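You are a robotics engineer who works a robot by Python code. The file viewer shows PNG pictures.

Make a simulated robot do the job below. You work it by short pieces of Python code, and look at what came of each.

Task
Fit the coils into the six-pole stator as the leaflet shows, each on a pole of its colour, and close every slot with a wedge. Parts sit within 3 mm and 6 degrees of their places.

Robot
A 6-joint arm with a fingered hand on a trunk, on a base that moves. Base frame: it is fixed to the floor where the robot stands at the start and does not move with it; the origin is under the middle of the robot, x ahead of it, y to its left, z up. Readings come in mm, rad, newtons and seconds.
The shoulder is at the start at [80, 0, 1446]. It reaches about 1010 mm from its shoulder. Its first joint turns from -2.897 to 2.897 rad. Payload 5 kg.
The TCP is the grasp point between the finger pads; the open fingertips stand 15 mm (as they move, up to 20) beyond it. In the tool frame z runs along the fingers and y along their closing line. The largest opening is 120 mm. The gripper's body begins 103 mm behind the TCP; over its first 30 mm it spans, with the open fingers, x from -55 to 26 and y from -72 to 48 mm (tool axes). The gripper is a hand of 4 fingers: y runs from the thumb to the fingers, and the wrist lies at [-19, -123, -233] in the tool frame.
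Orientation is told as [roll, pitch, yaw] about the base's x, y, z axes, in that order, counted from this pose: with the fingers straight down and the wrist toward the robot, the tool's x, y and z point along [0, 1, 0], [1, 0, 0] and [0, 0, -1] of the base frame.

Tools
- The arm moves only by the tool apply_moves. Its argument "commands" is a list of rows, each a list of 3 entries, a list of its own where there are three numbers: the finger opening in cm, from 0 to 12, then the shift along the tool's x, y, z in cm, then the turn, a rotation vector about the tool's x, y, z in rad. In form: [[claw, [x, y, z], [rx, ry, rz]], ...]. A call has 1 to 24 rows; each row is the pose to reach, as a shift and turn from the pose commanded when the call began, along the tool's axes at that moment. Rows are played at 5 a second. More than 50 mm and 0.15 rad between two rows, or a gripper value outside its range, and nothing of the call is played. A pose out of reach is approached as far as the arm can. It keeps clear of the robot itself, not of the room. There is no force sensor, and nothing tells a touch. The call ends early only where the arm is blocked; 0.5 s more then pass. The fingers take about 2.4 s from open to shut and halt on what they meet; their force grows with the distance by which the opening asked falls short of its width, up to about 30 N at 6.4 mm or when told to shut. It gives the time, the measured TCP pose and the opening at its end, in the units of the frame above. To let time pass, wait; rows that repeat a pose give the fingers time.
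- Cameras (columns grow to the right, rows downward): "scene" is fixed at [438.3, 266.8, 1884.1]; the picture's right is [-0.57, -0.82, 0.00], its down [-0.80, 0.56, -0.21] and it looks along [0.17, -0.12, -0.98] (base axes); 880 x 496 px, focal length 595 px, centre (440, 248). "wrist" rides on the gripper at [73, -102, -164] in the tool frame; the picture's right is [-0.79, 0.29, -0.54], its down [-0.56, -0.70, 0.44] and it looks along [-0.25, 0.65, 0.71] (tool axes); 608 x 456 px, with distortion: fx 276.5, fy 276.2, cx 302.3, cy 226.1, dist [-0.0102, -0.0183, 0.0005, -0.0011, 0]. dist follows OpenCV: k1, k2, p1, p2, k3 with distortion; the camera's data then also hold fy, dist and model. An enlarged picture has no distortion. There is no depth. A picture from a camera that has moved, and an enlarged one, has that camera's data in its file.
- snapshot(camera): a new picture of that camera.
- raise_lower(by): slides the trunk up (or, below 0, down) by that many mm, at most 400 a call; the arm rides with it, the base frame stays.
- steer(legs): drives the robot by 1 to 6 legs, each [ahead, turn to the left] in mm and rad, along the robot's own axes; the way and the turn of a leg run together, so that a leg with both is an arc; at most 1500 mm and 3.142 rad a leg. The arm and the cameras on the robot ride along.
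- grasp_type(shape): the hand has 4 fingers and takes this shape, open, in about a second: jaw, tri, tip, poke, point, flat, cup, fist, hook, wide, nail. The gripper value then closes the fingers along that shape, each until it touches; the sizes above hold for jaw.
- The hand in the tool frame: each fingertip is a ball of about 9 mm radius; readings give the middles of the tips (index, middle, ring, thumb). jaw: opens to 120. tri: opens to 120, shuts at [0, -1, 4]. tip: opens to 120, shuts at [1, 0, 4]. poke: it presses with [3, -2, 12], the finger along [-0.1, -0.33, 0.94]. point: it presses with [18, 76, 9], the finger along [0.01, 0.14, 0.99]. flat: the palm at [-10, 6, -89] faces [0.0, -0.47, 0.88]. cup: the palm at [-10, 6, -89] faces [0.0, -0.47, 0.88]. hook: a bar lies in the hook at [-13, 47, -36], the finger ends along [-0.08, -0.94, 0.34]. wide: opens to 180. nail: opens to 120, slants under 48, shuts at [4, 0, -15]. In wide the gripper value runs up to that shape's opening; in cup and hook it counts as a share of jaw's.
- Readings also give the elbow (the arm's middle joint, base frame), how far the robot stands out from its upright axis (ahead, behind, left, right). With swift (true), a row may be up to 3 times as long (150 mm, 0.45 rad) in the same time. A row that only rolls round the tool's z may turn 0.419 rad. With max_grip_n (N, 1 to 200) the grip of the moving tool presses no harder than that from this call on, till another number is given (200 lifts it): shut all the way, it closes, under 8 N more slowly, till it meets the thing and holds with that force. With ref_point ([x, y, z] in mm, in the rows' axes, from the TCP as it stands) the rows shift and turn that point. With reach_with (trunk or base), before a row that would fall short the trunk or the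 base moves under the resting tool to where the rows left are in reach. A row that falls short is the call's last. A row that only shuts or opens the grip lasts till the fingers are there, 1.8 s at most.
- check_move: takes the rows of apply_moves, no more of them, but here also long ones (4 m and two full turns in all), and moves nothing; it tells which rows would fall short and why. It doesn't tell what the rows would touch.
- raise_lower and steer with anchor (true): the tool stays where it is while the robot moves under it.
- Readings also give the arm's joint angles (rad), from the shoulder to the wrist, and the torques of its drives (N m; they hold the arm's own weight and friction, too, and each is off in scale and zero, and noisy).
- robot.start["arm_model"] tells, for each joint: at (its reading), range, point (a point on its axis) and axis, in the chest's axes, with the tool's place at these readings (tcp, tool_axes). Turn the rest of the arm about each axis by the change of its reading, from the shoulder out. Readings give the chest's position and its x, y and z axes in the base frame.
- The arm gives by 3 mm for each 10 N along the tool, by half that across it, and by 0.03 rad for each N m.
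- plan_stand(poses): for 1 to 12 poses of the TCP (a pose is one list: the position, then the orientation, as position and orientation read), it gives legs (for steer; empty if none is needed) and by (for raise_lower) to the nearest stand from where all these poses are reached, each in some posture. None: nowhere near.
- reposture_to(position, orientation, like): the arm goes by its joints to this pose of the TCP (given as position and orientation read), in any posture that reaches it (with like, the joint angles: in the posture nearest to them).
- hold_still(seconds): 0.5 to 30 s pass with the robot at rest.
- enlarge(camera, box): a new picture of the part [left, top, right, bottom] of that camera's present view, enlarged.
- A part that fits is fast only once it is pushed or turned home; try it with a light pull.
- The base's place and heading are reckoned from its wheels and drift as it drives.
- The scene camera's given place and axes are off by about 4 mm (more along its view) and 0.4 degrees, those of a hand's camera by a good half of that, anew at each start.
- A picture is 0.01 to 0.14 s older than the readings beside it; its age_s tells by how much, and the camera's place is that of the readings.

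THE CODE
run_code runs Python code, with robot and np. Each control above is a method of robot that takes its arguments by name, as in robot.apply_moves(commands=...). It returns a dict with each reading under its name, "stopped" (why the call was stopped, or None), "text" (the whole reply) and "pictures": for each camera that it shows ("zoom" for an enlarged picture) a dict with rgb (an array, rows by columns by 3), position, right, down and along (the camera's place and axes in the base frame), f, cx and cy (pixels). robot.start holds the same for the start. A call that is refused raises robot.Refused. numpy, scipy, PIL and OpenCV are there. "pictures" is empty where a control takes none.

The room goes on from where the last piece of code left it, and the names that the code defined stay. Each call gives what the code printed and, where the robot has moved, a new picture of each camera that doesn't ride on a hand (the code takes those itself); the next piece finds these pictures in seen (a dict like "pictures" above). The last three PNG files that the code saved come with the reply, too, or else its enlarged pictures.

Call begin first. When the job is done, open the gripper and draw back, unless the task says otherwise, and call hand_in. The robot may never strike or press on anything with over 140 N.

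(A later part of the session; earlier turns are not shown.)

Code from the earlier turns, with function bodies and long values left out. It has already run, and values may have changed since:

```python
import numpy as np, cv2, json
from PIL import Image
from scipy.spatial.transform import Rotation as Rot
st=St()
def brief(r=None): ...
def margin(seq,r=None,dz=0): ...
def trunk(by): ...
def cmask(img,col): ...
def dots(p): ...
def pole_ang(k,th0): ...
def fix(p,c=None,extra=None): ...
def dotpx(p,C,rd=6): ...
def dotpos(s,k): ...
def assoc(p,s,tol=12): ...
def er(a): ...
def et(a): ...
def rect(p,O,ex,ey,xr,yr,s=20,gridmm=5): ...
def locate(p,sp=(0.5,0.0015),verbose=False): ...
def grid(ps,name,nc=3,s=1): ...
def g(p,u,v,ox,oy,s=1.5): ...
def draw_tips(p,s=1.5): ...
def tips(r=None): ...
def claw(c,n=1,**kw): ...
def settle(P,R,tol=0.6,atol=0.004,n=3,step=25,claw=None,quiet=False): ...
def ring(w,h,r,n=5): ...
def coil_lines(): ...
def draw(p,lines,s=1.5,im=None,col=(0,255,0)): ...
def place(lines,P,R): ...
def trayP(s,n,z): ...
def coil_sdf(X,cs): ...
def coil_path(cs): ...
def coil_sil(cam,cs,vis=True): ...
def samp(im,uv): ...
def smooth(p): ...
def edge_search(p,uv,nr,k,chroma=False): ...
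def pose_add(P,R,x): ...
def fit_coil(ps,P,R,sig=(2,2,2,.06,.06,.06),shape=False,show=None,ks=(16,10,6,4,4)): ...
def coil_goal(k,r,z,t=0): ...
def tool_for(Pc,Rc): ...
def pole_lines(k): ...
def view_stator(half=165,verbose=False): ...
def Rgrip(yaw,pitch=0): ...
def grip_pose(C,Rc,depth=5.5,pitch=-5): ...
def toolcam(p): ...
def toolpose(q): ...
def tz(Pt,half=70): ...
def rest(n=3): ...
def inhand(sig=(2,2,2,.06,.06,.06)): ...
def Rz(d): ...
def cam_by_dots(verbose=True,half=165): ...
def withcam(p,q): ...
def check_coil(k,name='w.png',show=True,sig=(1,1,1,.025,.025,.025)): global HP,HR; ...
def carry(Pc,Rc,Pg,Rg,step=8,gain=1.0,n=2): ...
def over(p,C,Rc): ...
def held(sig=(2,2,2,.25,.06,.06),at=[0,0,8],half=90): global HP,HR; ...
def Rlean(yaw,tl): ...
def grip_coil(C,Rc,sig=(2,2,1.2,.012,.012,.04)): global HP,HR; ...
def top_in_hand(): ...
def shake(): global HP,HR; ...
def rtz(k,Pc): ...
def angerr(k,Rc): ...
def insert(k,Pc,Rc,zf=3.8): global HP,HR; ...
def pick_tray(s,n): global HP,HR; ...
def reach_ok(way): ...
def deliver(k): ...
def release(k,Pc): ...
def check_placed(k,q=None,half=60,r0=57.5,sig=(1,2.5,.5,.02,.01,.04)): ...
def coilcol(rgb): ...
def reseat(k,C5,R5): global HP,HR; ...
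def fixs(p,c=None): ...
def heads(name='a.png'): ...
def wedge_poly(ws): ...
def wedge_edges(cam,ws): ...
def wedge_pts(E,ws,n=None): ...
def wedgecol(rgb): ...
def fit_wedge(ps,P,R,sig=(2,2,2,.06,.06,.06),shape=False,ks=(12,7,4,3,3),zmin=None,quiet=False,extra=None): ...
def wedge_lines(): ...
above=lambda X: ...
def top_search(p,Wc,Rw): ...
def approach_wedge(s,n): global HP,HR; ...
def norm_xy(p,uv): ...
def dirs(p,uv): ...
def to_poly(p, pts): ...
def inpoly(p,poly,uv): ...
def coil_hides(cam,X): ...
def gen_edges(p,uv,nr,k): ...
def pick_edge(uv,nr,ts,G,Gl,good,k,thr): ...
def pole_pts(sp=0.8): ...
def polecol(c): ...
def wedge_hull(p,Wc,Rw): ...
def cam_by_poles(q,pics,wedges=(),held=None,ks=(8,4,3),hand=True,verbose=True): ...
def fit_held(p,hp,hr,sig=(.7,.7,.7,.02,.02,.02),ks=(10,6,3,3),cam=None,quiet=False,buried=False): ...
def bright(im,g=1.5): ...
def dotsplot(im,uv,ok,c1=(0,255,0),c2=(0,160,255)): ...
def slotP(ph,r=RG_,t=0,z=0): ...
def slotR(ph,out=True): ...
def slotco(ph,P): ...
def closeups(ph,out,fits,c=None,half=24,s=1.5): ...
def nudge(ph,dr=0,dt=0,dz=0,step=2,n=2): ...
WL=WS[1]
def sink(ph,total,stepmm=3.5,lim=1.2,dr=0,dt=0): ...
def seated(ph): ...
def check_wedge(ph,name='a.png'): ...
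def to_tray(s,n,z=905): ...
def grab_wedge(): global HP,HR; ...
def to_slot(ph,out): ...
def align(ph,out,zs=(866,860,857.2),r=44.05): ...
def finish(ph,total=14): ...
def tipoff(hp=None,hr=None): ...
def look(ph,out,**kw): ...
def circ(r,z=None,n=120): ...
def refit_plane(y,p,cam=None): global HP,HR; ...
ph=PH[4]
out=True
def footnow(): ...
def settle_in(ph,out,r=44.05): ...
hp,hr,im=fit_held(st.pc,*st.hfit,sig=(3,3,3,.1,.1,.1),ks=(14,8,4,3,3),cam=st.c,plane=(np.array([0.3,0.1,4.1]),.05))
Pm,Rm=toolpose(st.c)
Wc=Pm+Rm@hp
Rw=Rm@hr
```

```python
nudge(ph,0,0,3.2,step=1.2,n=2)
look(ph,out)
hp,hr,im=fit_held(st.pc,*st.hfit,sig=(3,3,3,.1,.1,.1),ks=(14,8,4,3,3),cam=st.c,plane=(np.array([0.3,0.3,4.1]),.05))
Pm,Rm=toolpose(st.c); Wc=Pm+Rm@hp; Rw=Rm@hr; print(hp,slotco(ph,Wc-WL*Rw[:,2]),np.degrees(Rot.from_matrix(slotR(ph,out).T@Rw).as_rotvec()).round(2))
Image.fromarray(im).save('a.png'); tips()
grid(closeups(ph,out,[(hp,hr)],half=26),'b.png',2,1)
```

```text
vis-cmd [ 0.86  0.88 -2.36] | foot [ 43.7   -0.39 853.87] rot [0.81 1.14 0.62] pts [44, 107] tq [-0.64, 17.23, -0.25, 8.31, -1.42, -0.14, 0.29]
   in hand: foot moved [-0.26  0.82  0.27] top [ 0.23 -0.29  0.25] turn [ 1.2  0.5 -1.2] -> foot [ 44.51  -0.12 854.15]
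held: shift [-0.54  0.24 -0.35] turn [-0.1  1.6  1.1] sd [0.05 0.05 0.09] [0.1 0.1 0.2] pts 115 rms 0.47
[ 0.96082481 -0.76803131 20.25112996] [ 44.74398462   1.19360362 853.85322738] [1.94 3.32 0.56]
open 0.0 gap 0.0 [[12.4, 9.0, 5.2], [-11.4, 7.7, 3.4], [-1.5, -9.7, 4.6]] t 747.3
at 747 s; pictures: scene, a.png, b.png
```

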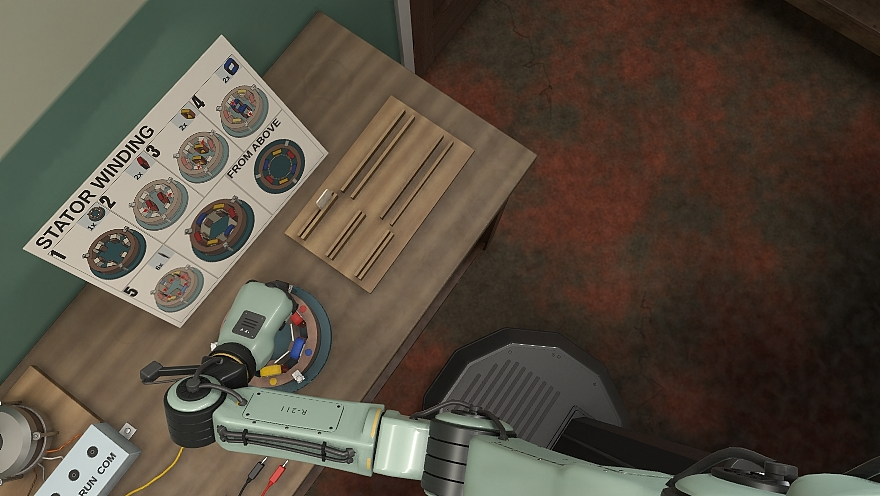

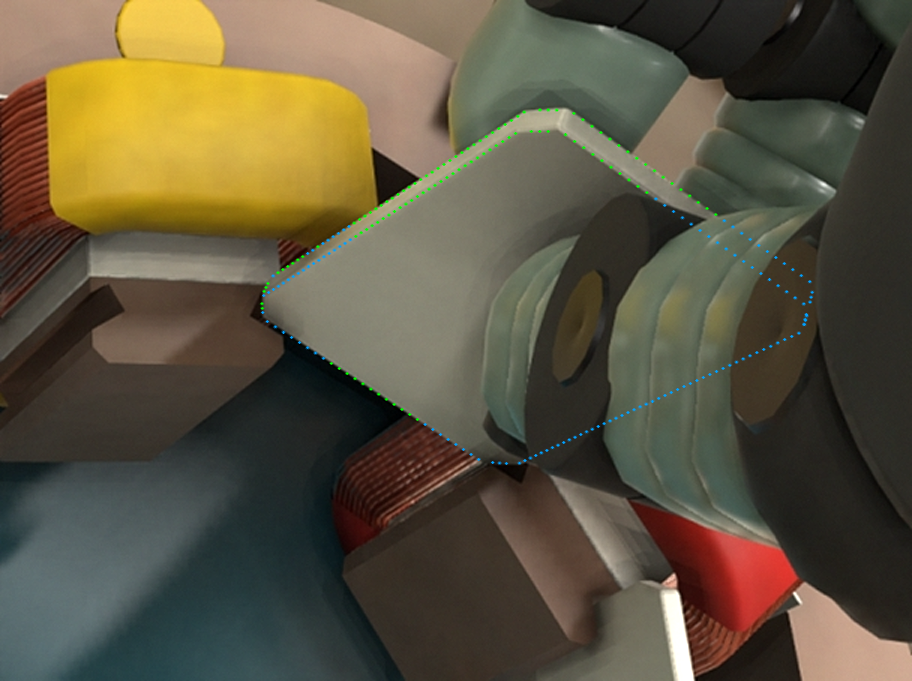

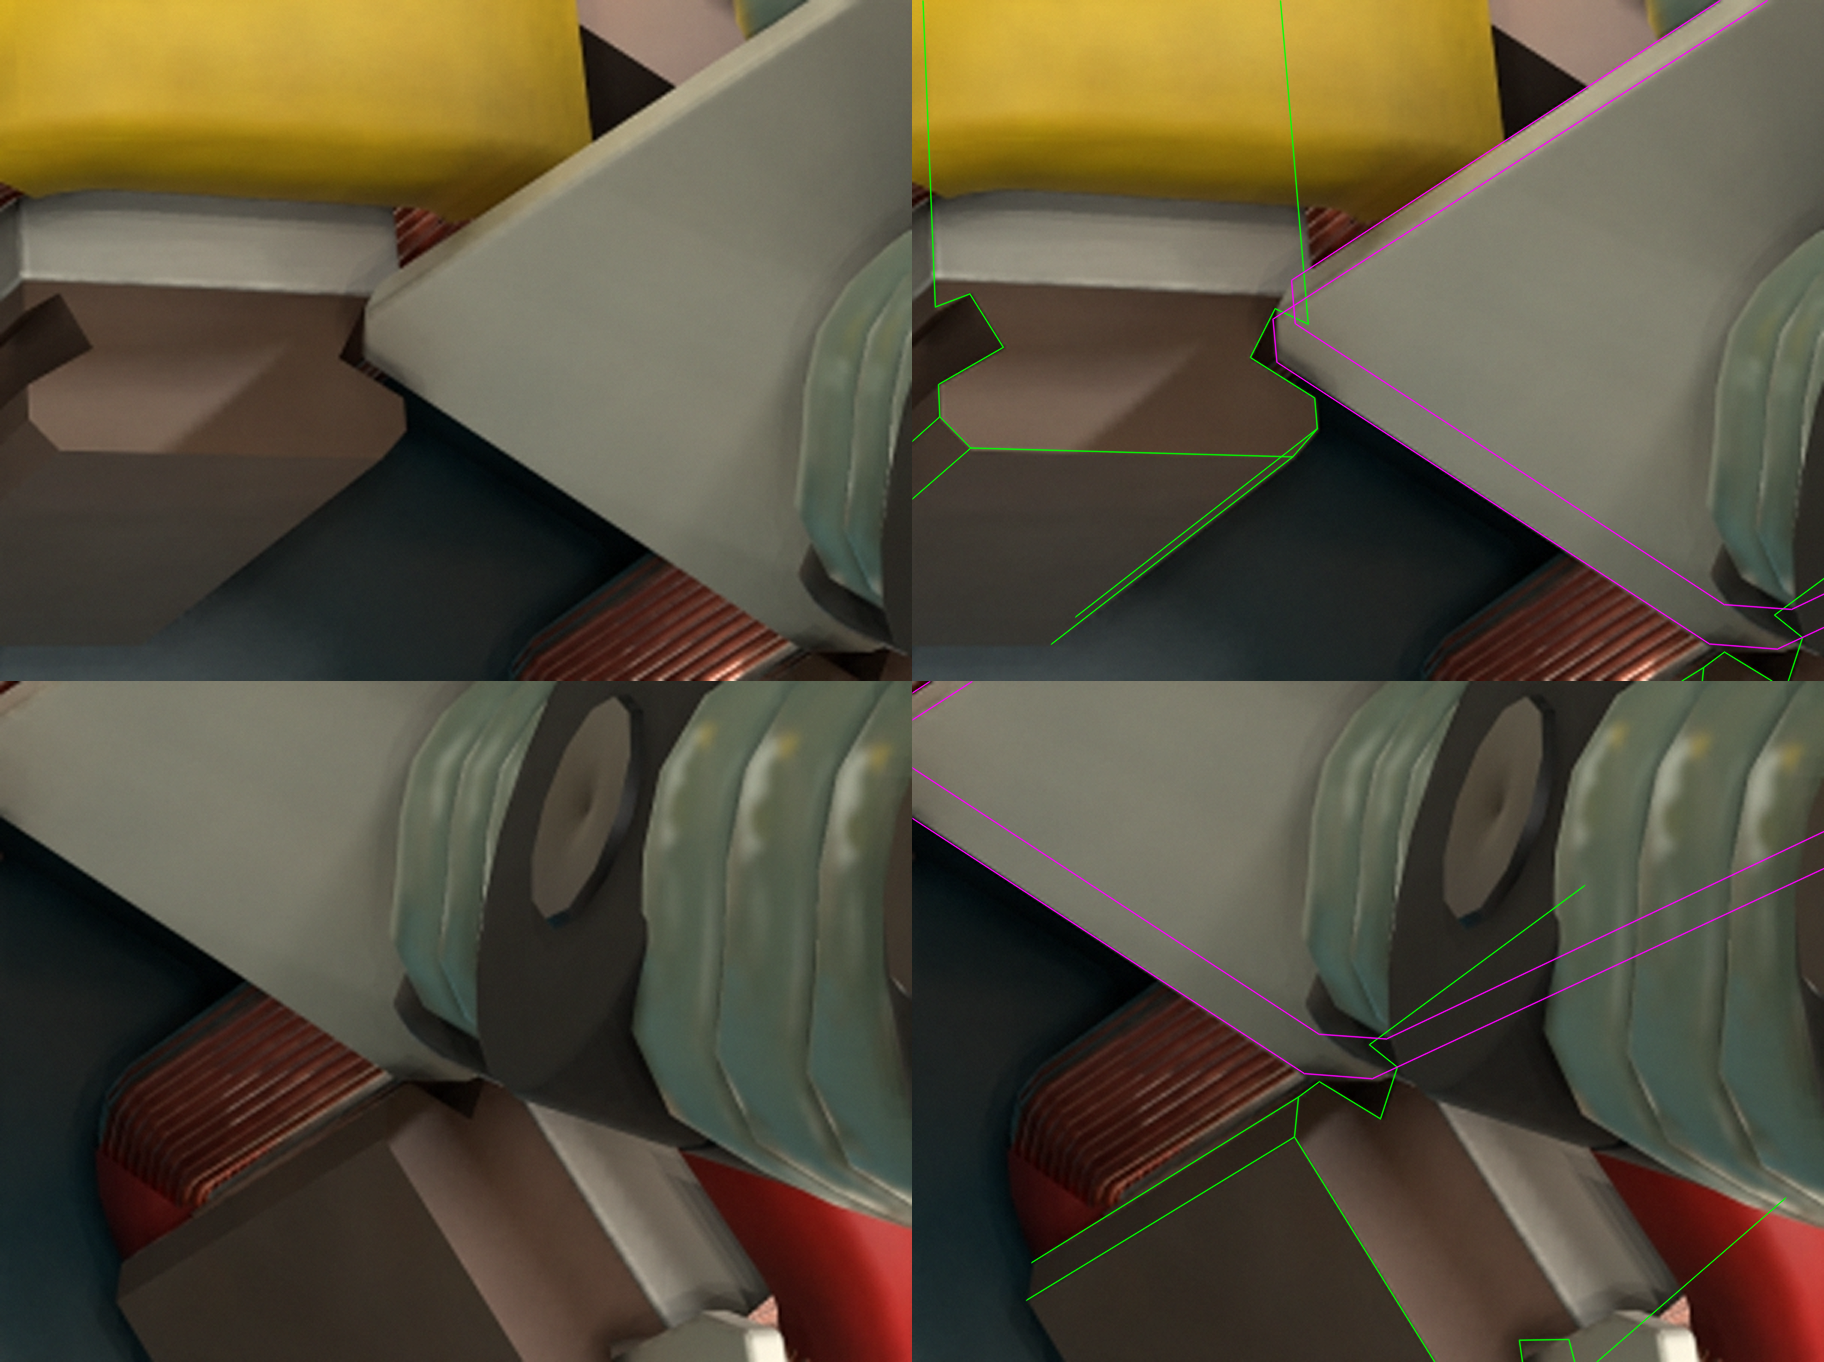

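```python
HP,HR=hp,hr
carry(Wc,Rw,slotP(ph,r=43.6,z=854.0+WL),slotR(ph,out),step=1.5,n=2)
Wc,Rw=look(ph,out)
grid(closeups(ph,out,[st.hfit],half=26),'b.png',2,1)
```

```text
vis-cmd [ 0.95  0.31 -1.98] | foot [ 44.27   0.04 854.44] rot [0.11 0.2  0.01] pts [42, 101] tq [-0.45, 17.24, -0.25, 8.24, -1.36, -0.21, 0.28]
   in hand: foot moved [-0.13  0.17  0.15] top [-0.06 -0.19  0.15] turn [ 0.4  0.1 -0. ] -> foot [ 44.44   0.17 854.58]
at 749 s; pictures: scene, a.png, b.png
```

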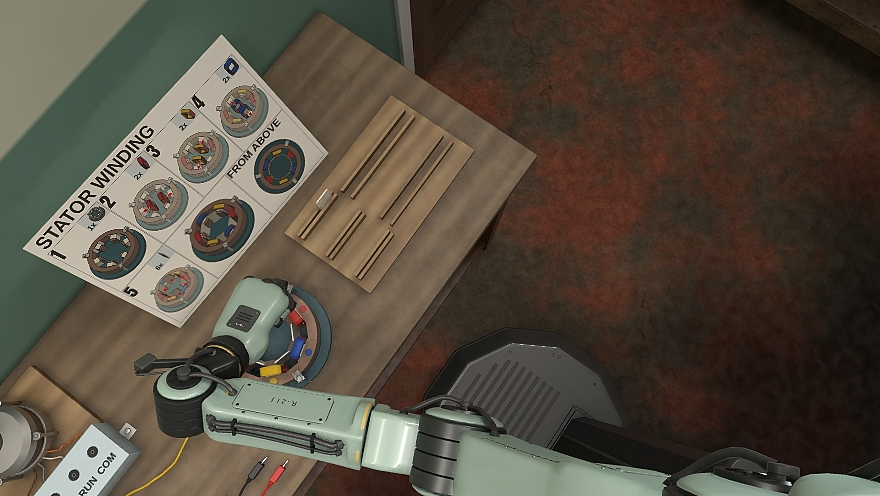

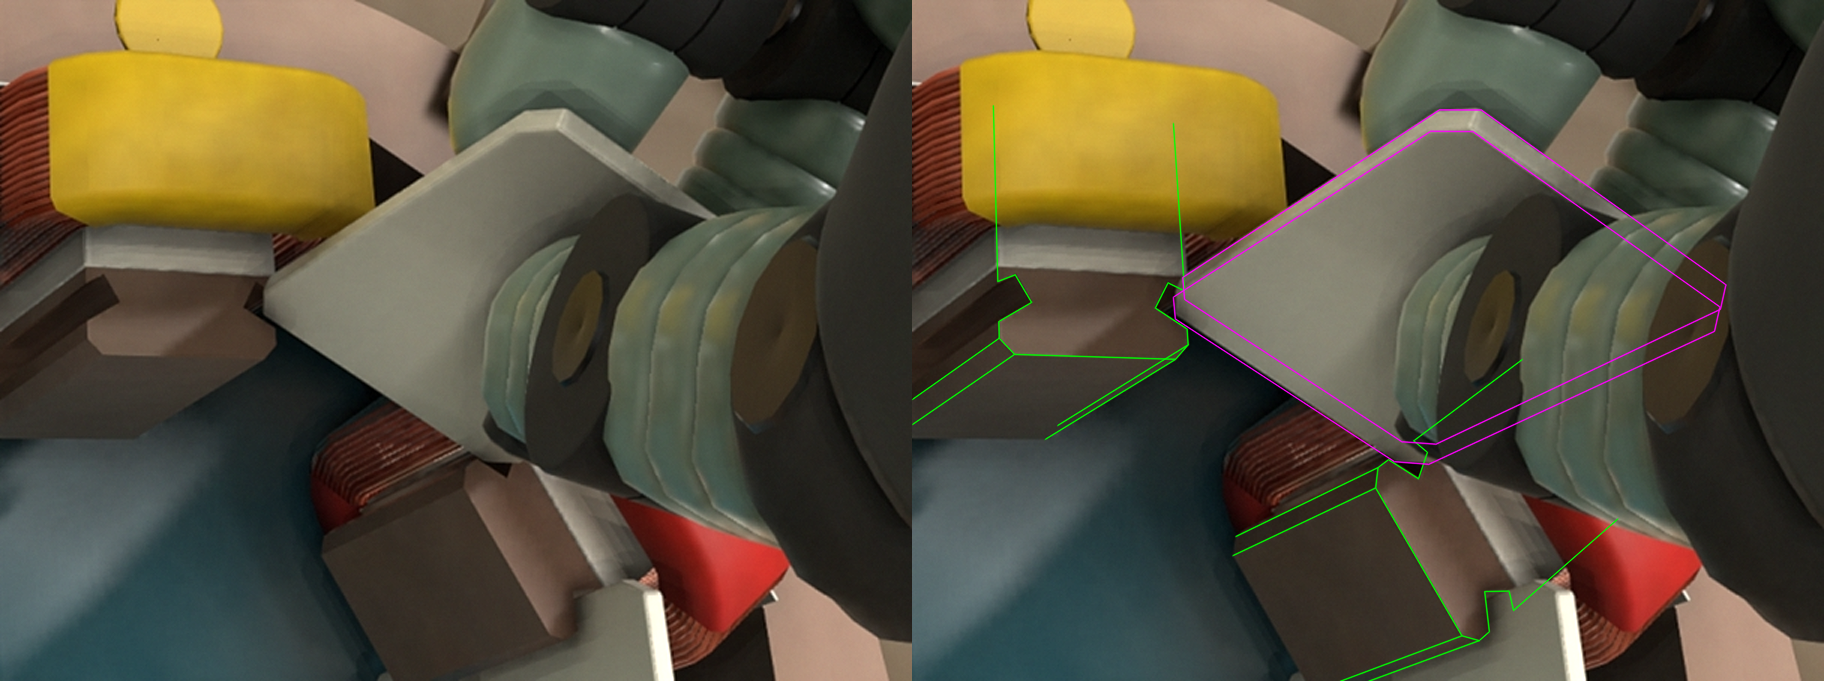

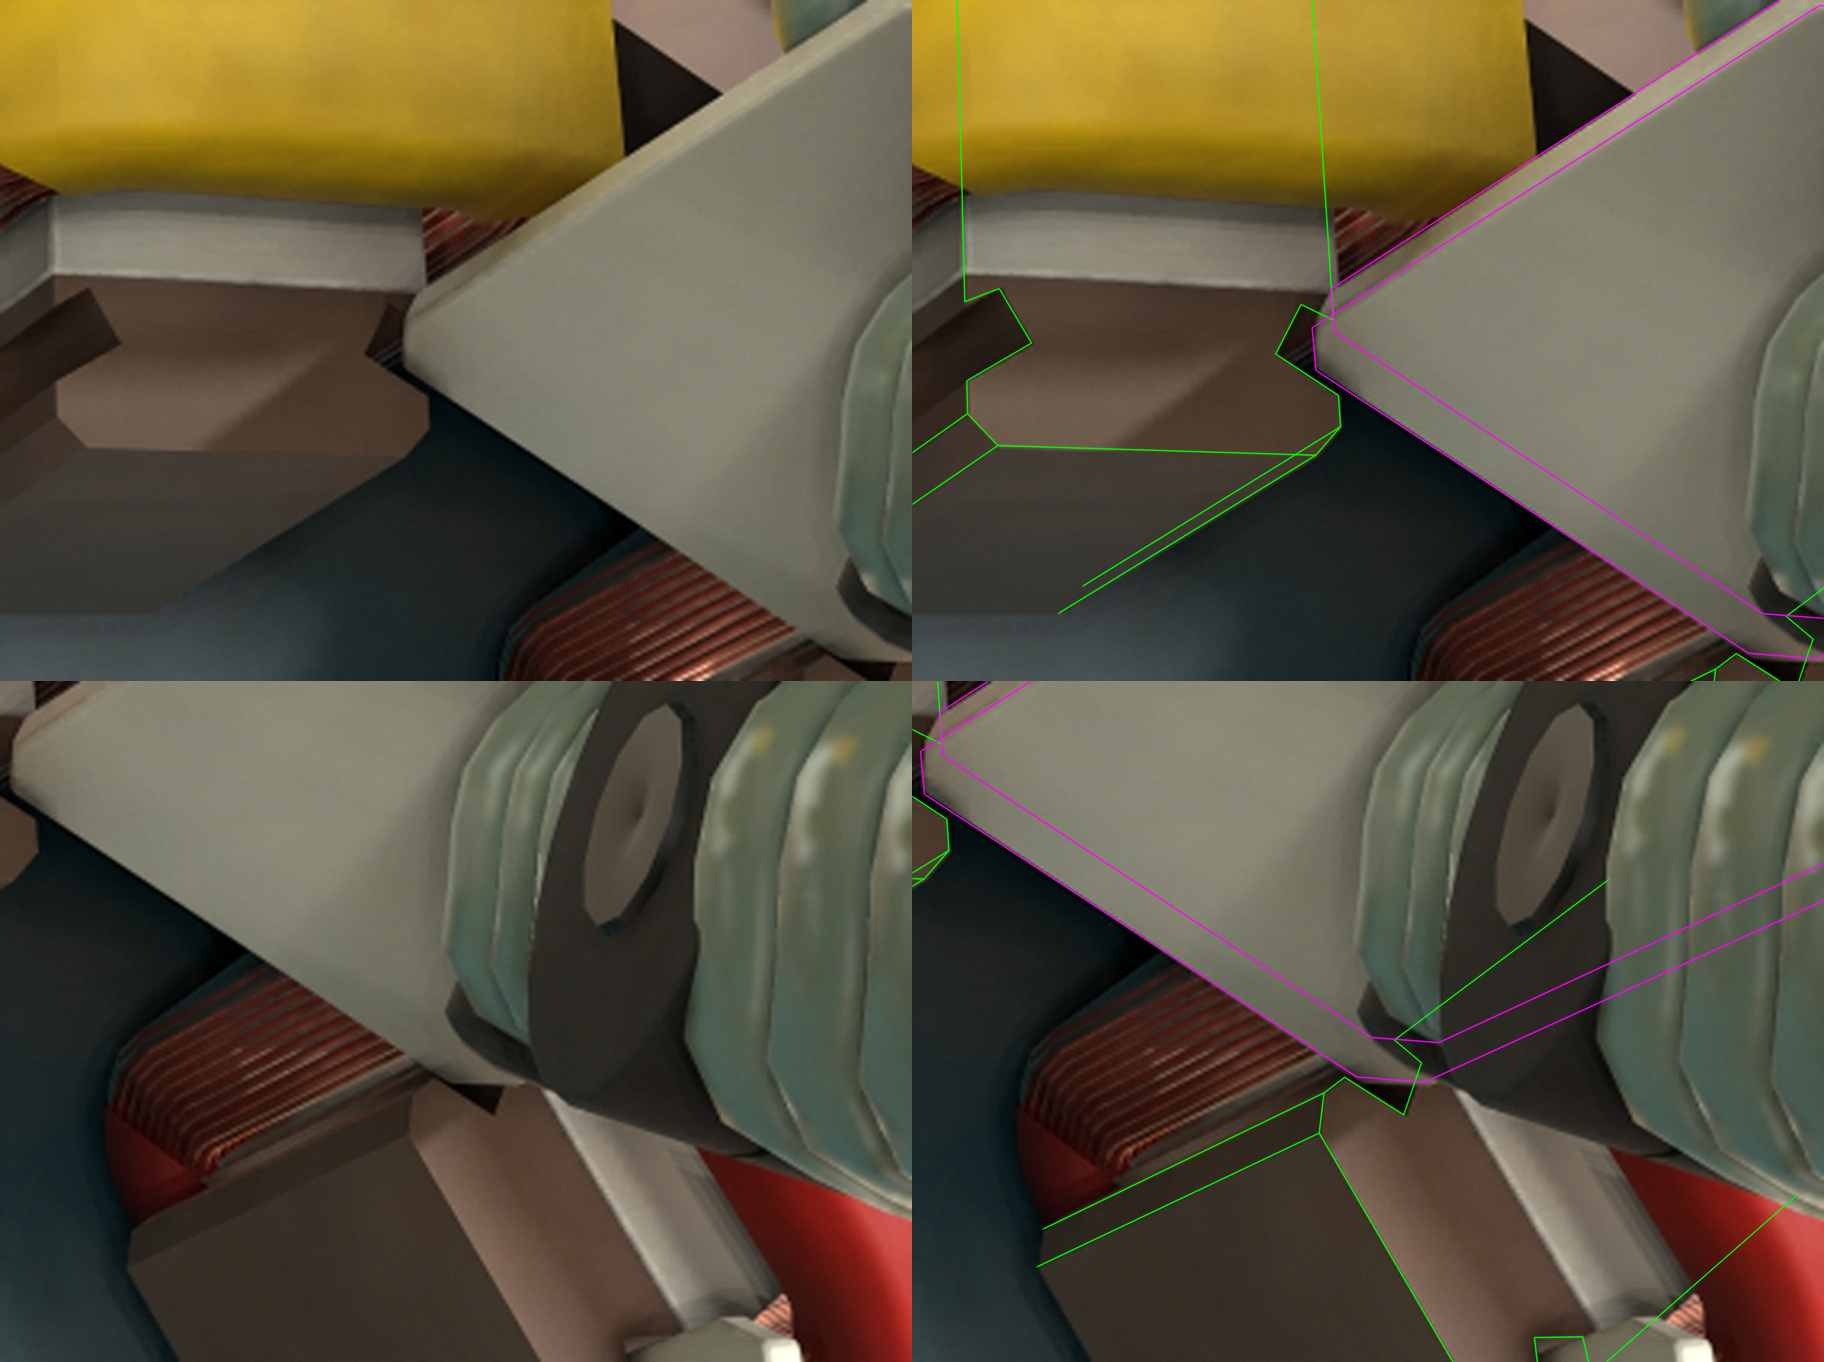

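```python
nudge(ph,-1.0,0,-.2); look(ph,out); f=footnow()
if f[0]<44.1:
    nudge(ph,0,0,-2.5,step=1); look(ph,out)
```

```text
vis-cmd [ 1.44 -0.52 -2.75] | foot [ 44.24   0.   853.47] rot [0.12 0.23 0.02] pts [41, 107] tq [-0.66, 17.27, -0.13, 8.34, -1.33, -0.21, 0.25]
   in hand: foot moved [-0.72 -0.1   0.08] top [0.1  0.   0.08] turn [-0.1  0.9  0.4] -> foot [ 44.15   0.73 853.56]
at 750 s; pictures: scene, a.png
```

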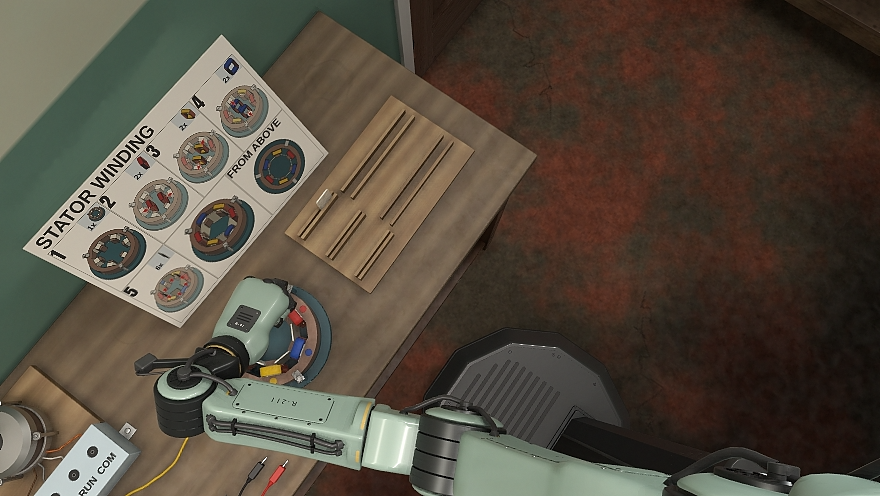

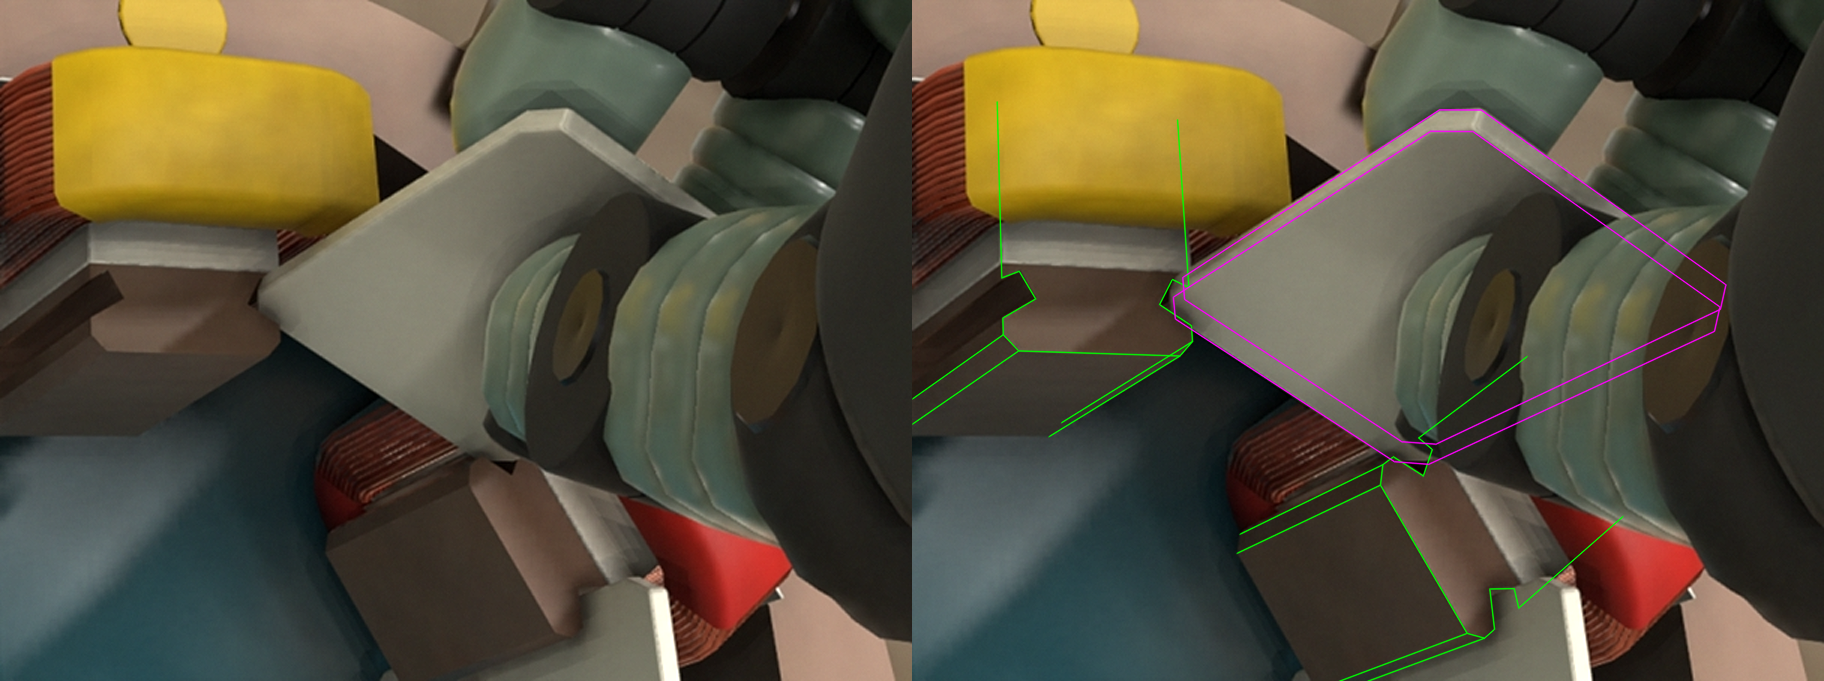

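```python
nudge(ph,-1.2,0,.3); look(ph,out)
grid(closeups(ph,out,[st.hfit],half=26),'b.png',2,1)
```

```text
vis-cmd [ 1.51  0.38 -2.53] | foot [ 42.37   0.56 853.99] rot [0.15 0.21 0.03] pts [44, 98] tq [-0.35, 17.7, -0.29, 8.34, -1.31, -0.18, 0.29]
   in hand: foot moved [-0.64  0.86  0.21] top [ 0.03 -0.36  0.19] turn [1.3 0.7 0.5] -> foot [ 43.23   1.2  854.2 ]
at 751 s; pictures: scene, a.png, b.png
```

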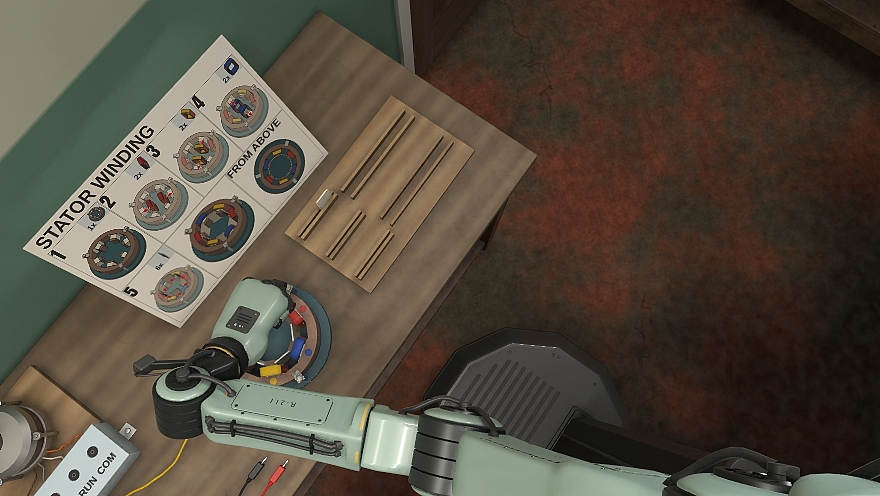

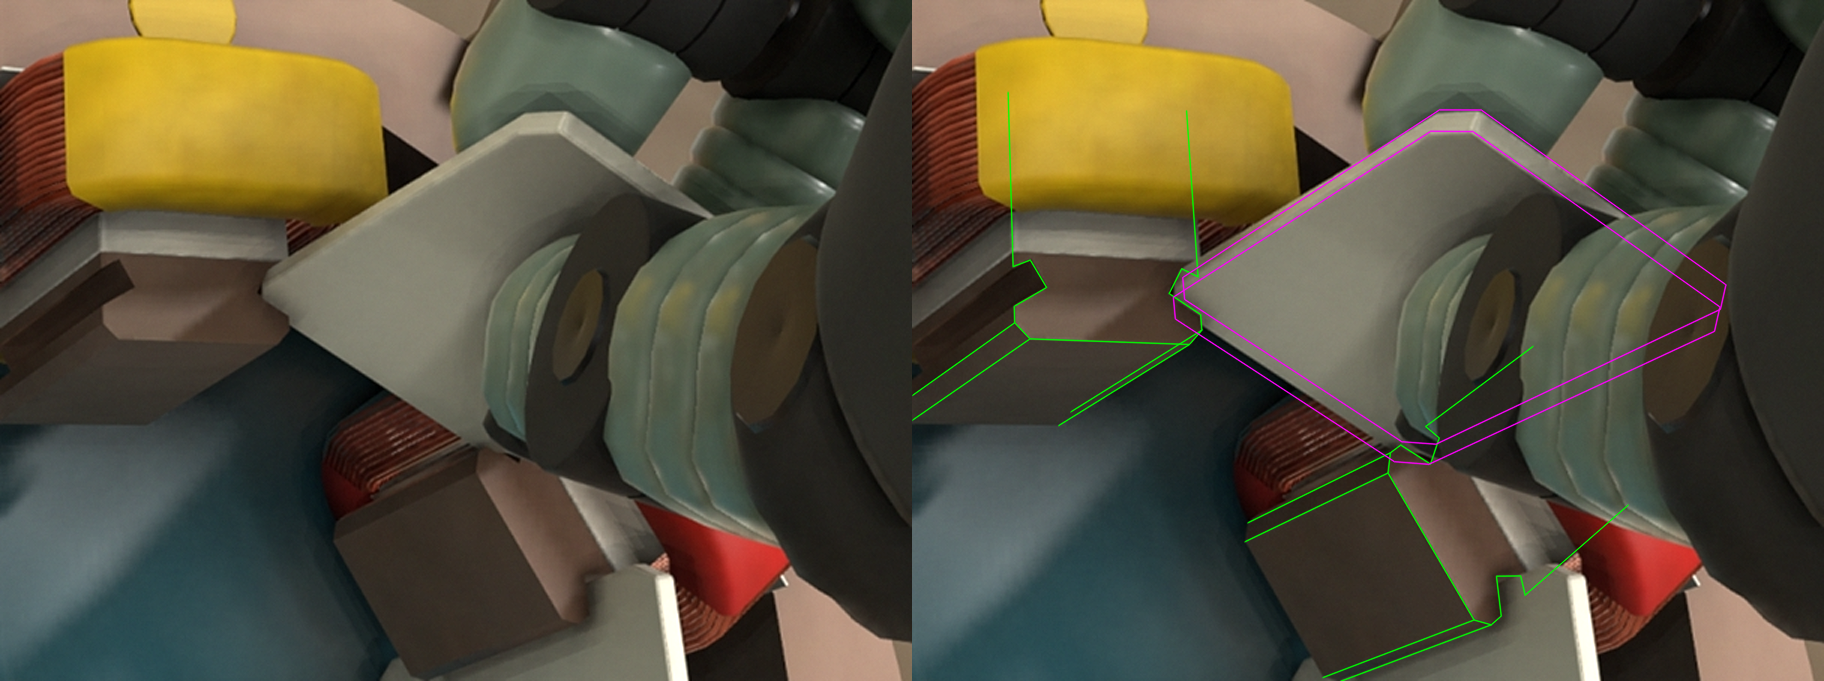

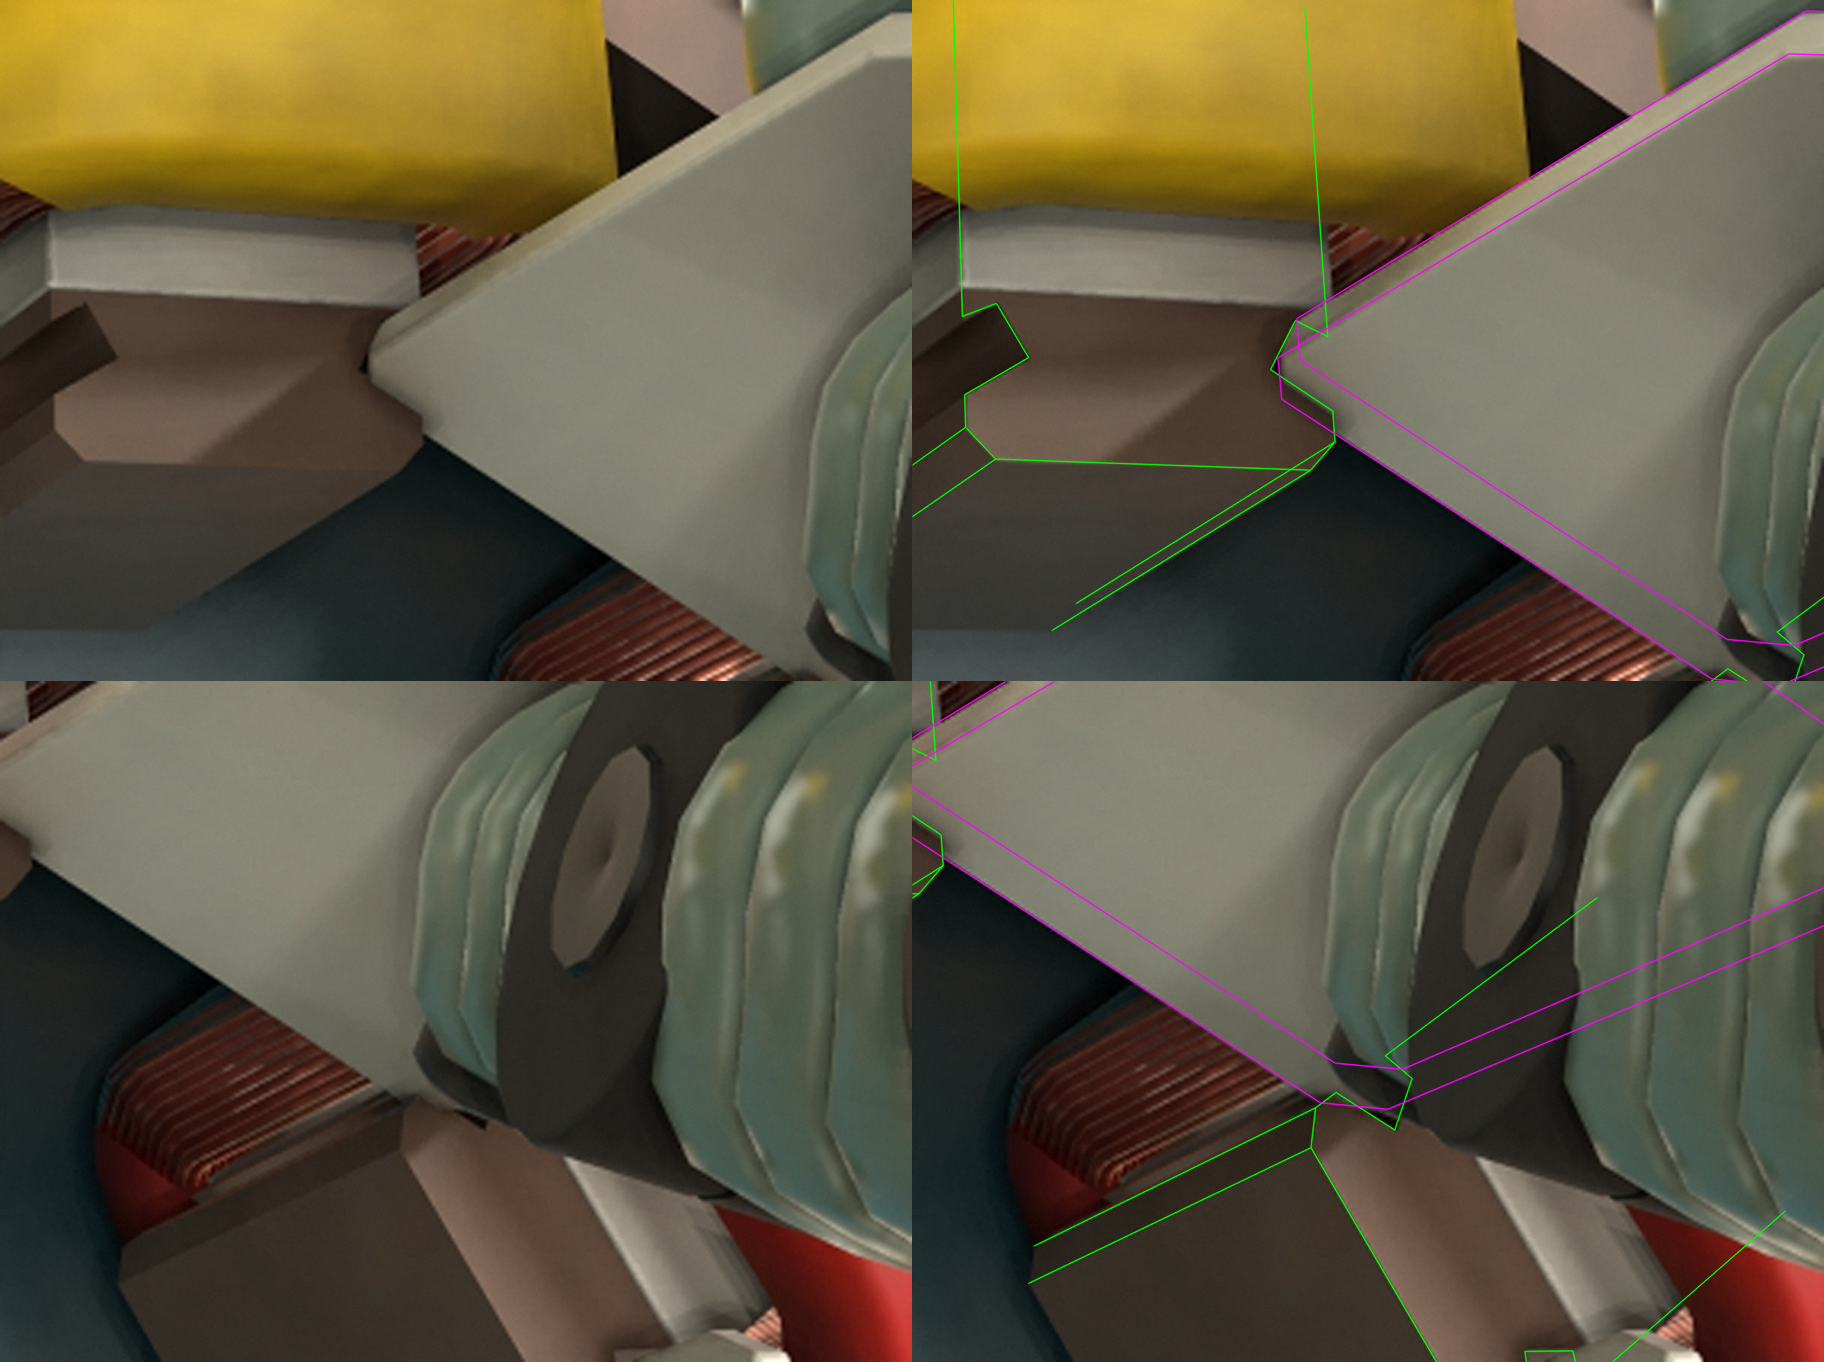

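```python
ok=sink(ph,4.5,stepmm=1.5,dt=-.4); look(ph,out)
```

```text
down 1.5 dq [-0.37 -0.53  0.01  0.07  0.04 -0.04 -0.02]
 down 3.0 dq [-0.35 -0.2   0.14  0.    0.01 -0.02 -0.02]
 down 4.5 dq [-0.27 -0.25  0.02  0.08  0.01  0.03 -0.02]
vis-cmd [ 1.13  0.27 -2.04] | foot [ 42.28  -0.25 849.98] rot [0.19 0.18 0.03] pts [33, 91] tq [-0.62, 17.45, -0.27, 8.42, -1.3, -0.15, 0.27]
   in hand: foot moved [0.22 0.11 0.05] top [-0.08 -0.46  0.05] turn [ 0.6 -0.3  0.1] -> foot [ 42.39  -0.47 850.03]
at 753 s; pictures: scene, a.png
```

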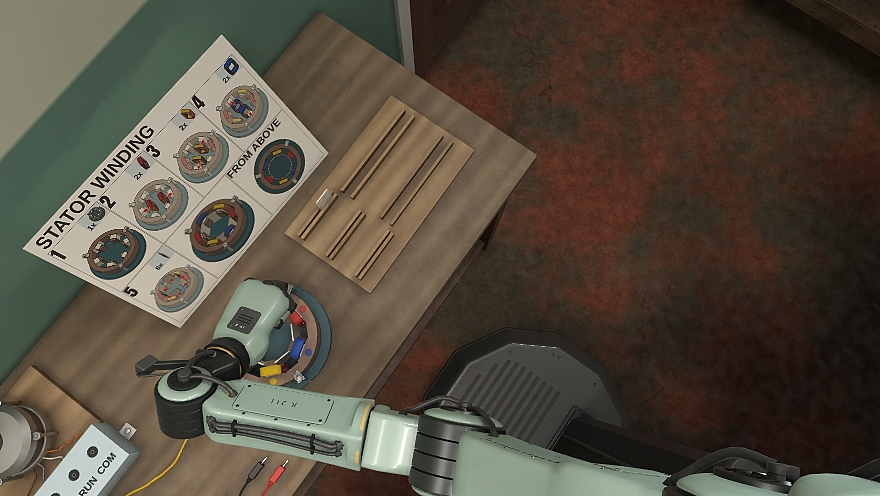

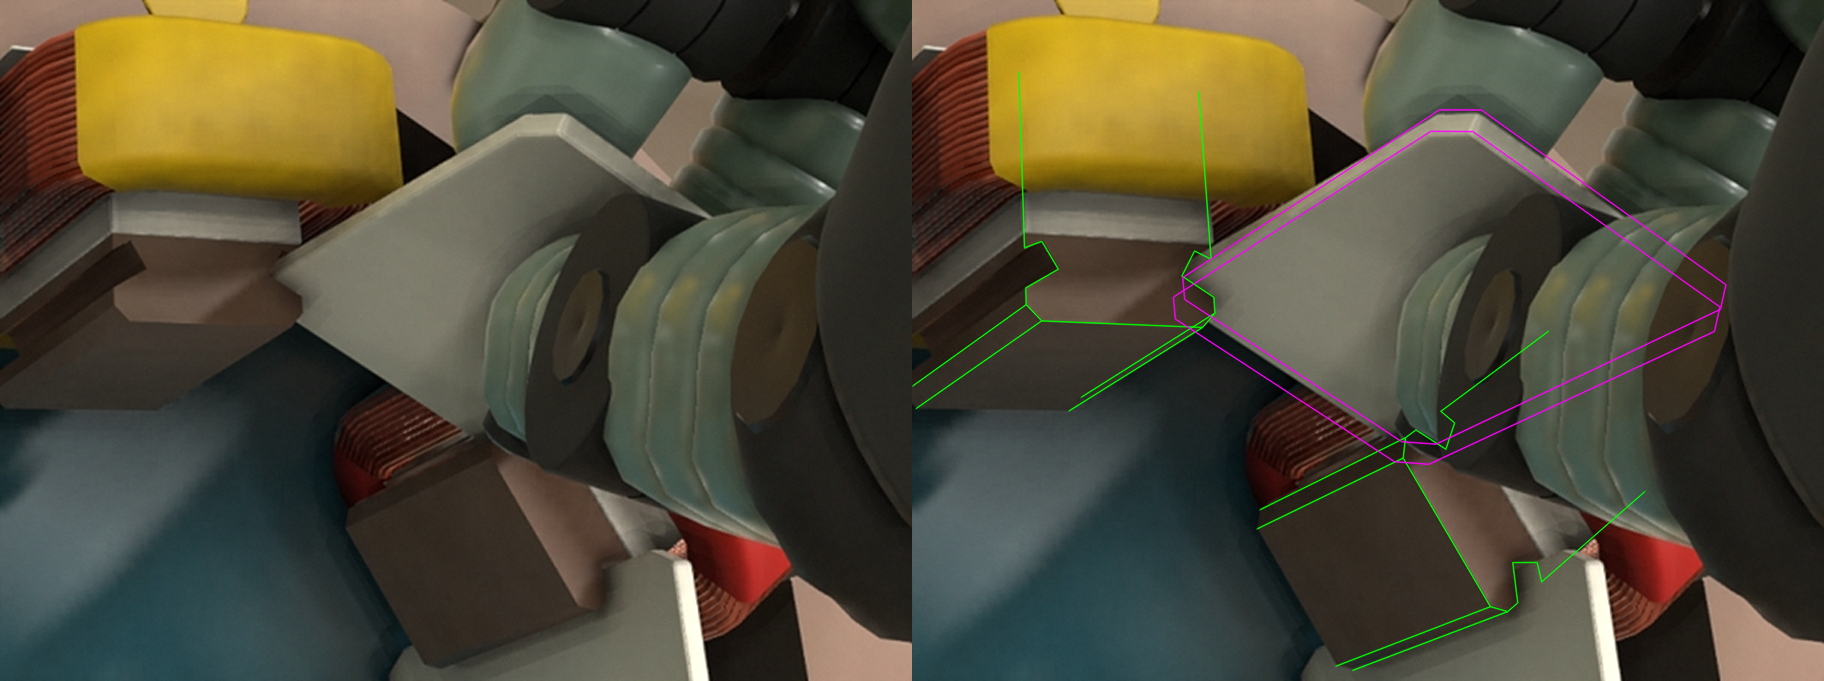

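```python
if sink(ph,3,stepmm=1.5,dr=1.1): print(finish(ph,7))
```

```text
down 1.5 dq [ 0.05 -0.29  0.2  -0.11 -0.04 -0.01  0.04]
 down 3.0 dq [ 0.05  0.19  0.11 -0.07 -0.02 -0.05  0.01]
 down 3.5 dq [ 0.02 -0.45 -0.08  0.29 -0.01 -0.05 -0.04]
 down 7.0 dq [-0.02  0.05 -0.08  0.01  0.    0.01 -0.01]
open 0.0 gap 1.1 [[10.6, 7.8, 5.3], [-11.4, 7.7, 3.4], [-1.7, -11.3, 4.4]] t 758.1
open 6.4 gap 6.6 [[11.5, 12.0, 4.7], [-11.8, 11.1, 4.7], [0.1, -13.1, 4.1]] t 759.8
open 11.4 gap 13.6 [[11.1, 15.1, 4.6], [-12.6, 15.4, 5.0], [-0.8, -16.3, 4.0]] t 760.8
True
at 763 s; pictures: scene, a.png
```

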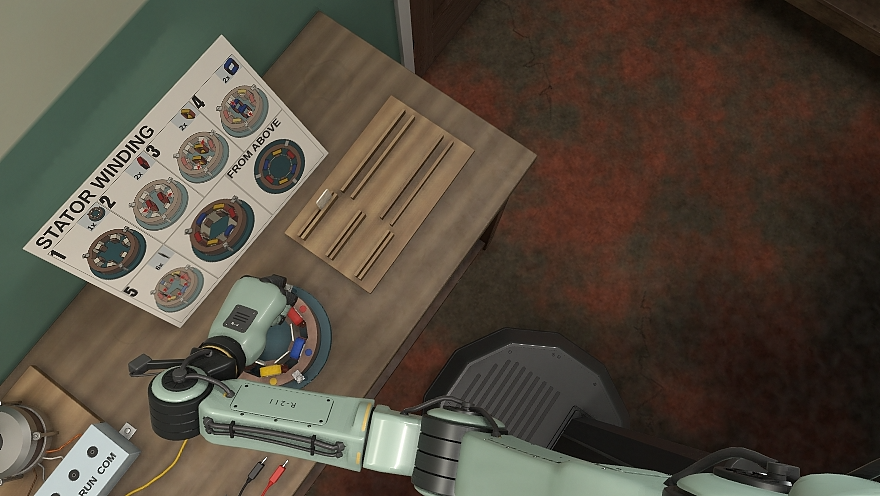

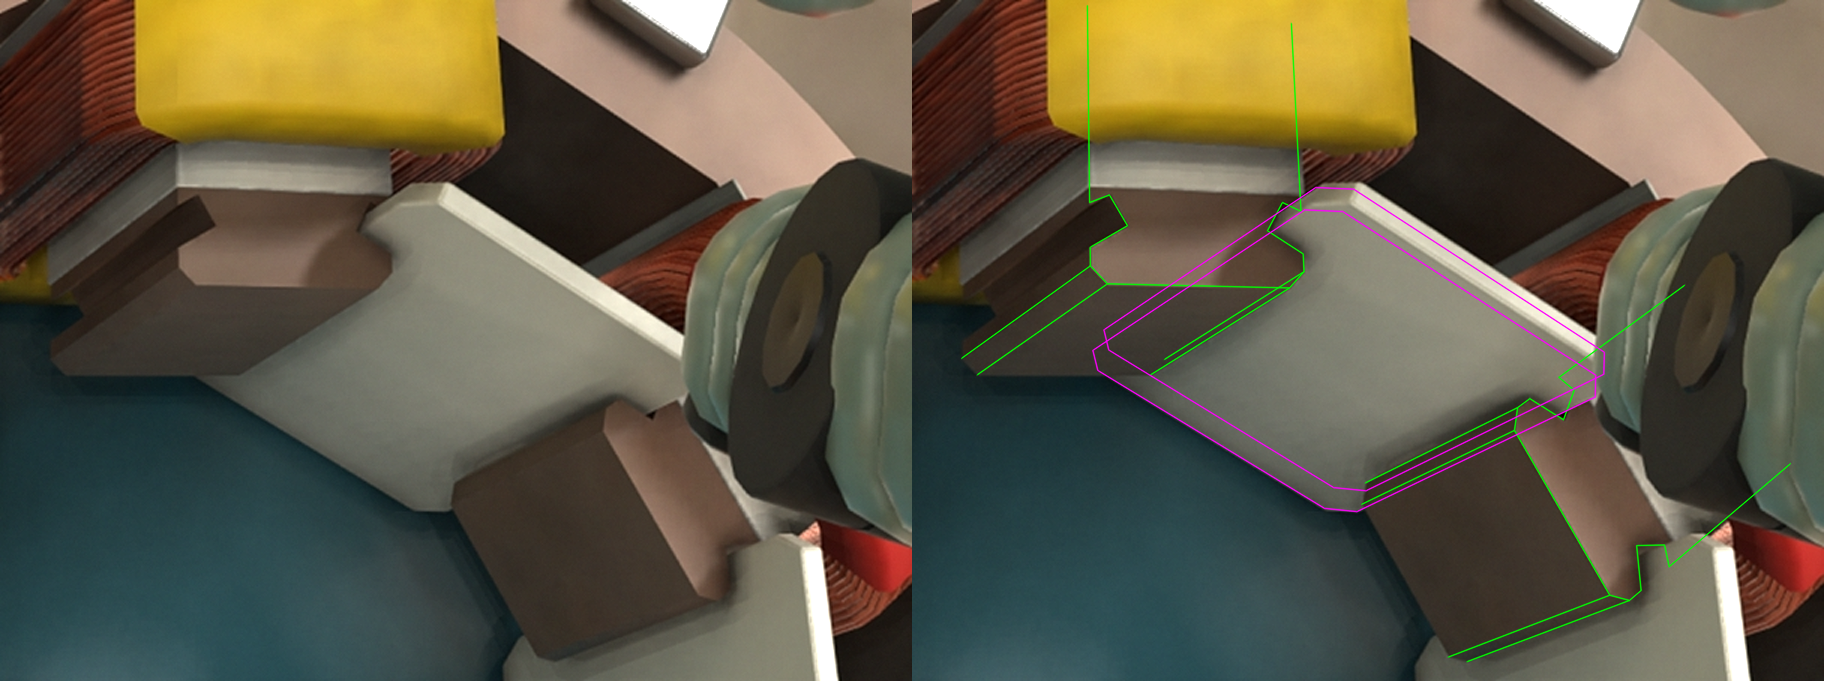

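```python
to_tray(-37,125)
a,b=approach_wedge(-37,125); grid([a,b],'a.png',2,1); brief()
```

```text
wedge fit: shift [-0.16 -0.49  0.37] turn [-1.1 -0.2 -0.4] sd [0.34 0.71 0.92] [0.7 0.3 0.2] pts [108] rms 0.28
score 0.67 tray s,n -32.7 126.9
wedge fit: shift [ 0.32  0.15 -0.01] turn [ 0.  -0.  -0.1] sd [0.35 0.72 0.87] [0.6 0.3 0.3] pts [115] rms 0.28
 score 0.66 top off in tool [ 0.7 -2.5 -0.5]
wedge fit: shift [-0.19 -0.15  0.26] turn [ 0.  -0.1  0. ] sd [0.34 0.69 0.77] [0.6 0.3 0.3] pts [108] rms 0.29
 score 0.69 top off in tool [-0.3 -0.6 -0.6]
t 774.7 pos [820.4, 252.7, 858.0] ori [0.003, -0.078, 0.351] open 19.4 err [ 2.2  3.2 -4. ] [0.0026 0.0015 0.0022] stopped None
at 775 s; pictures: scene, a.png
```

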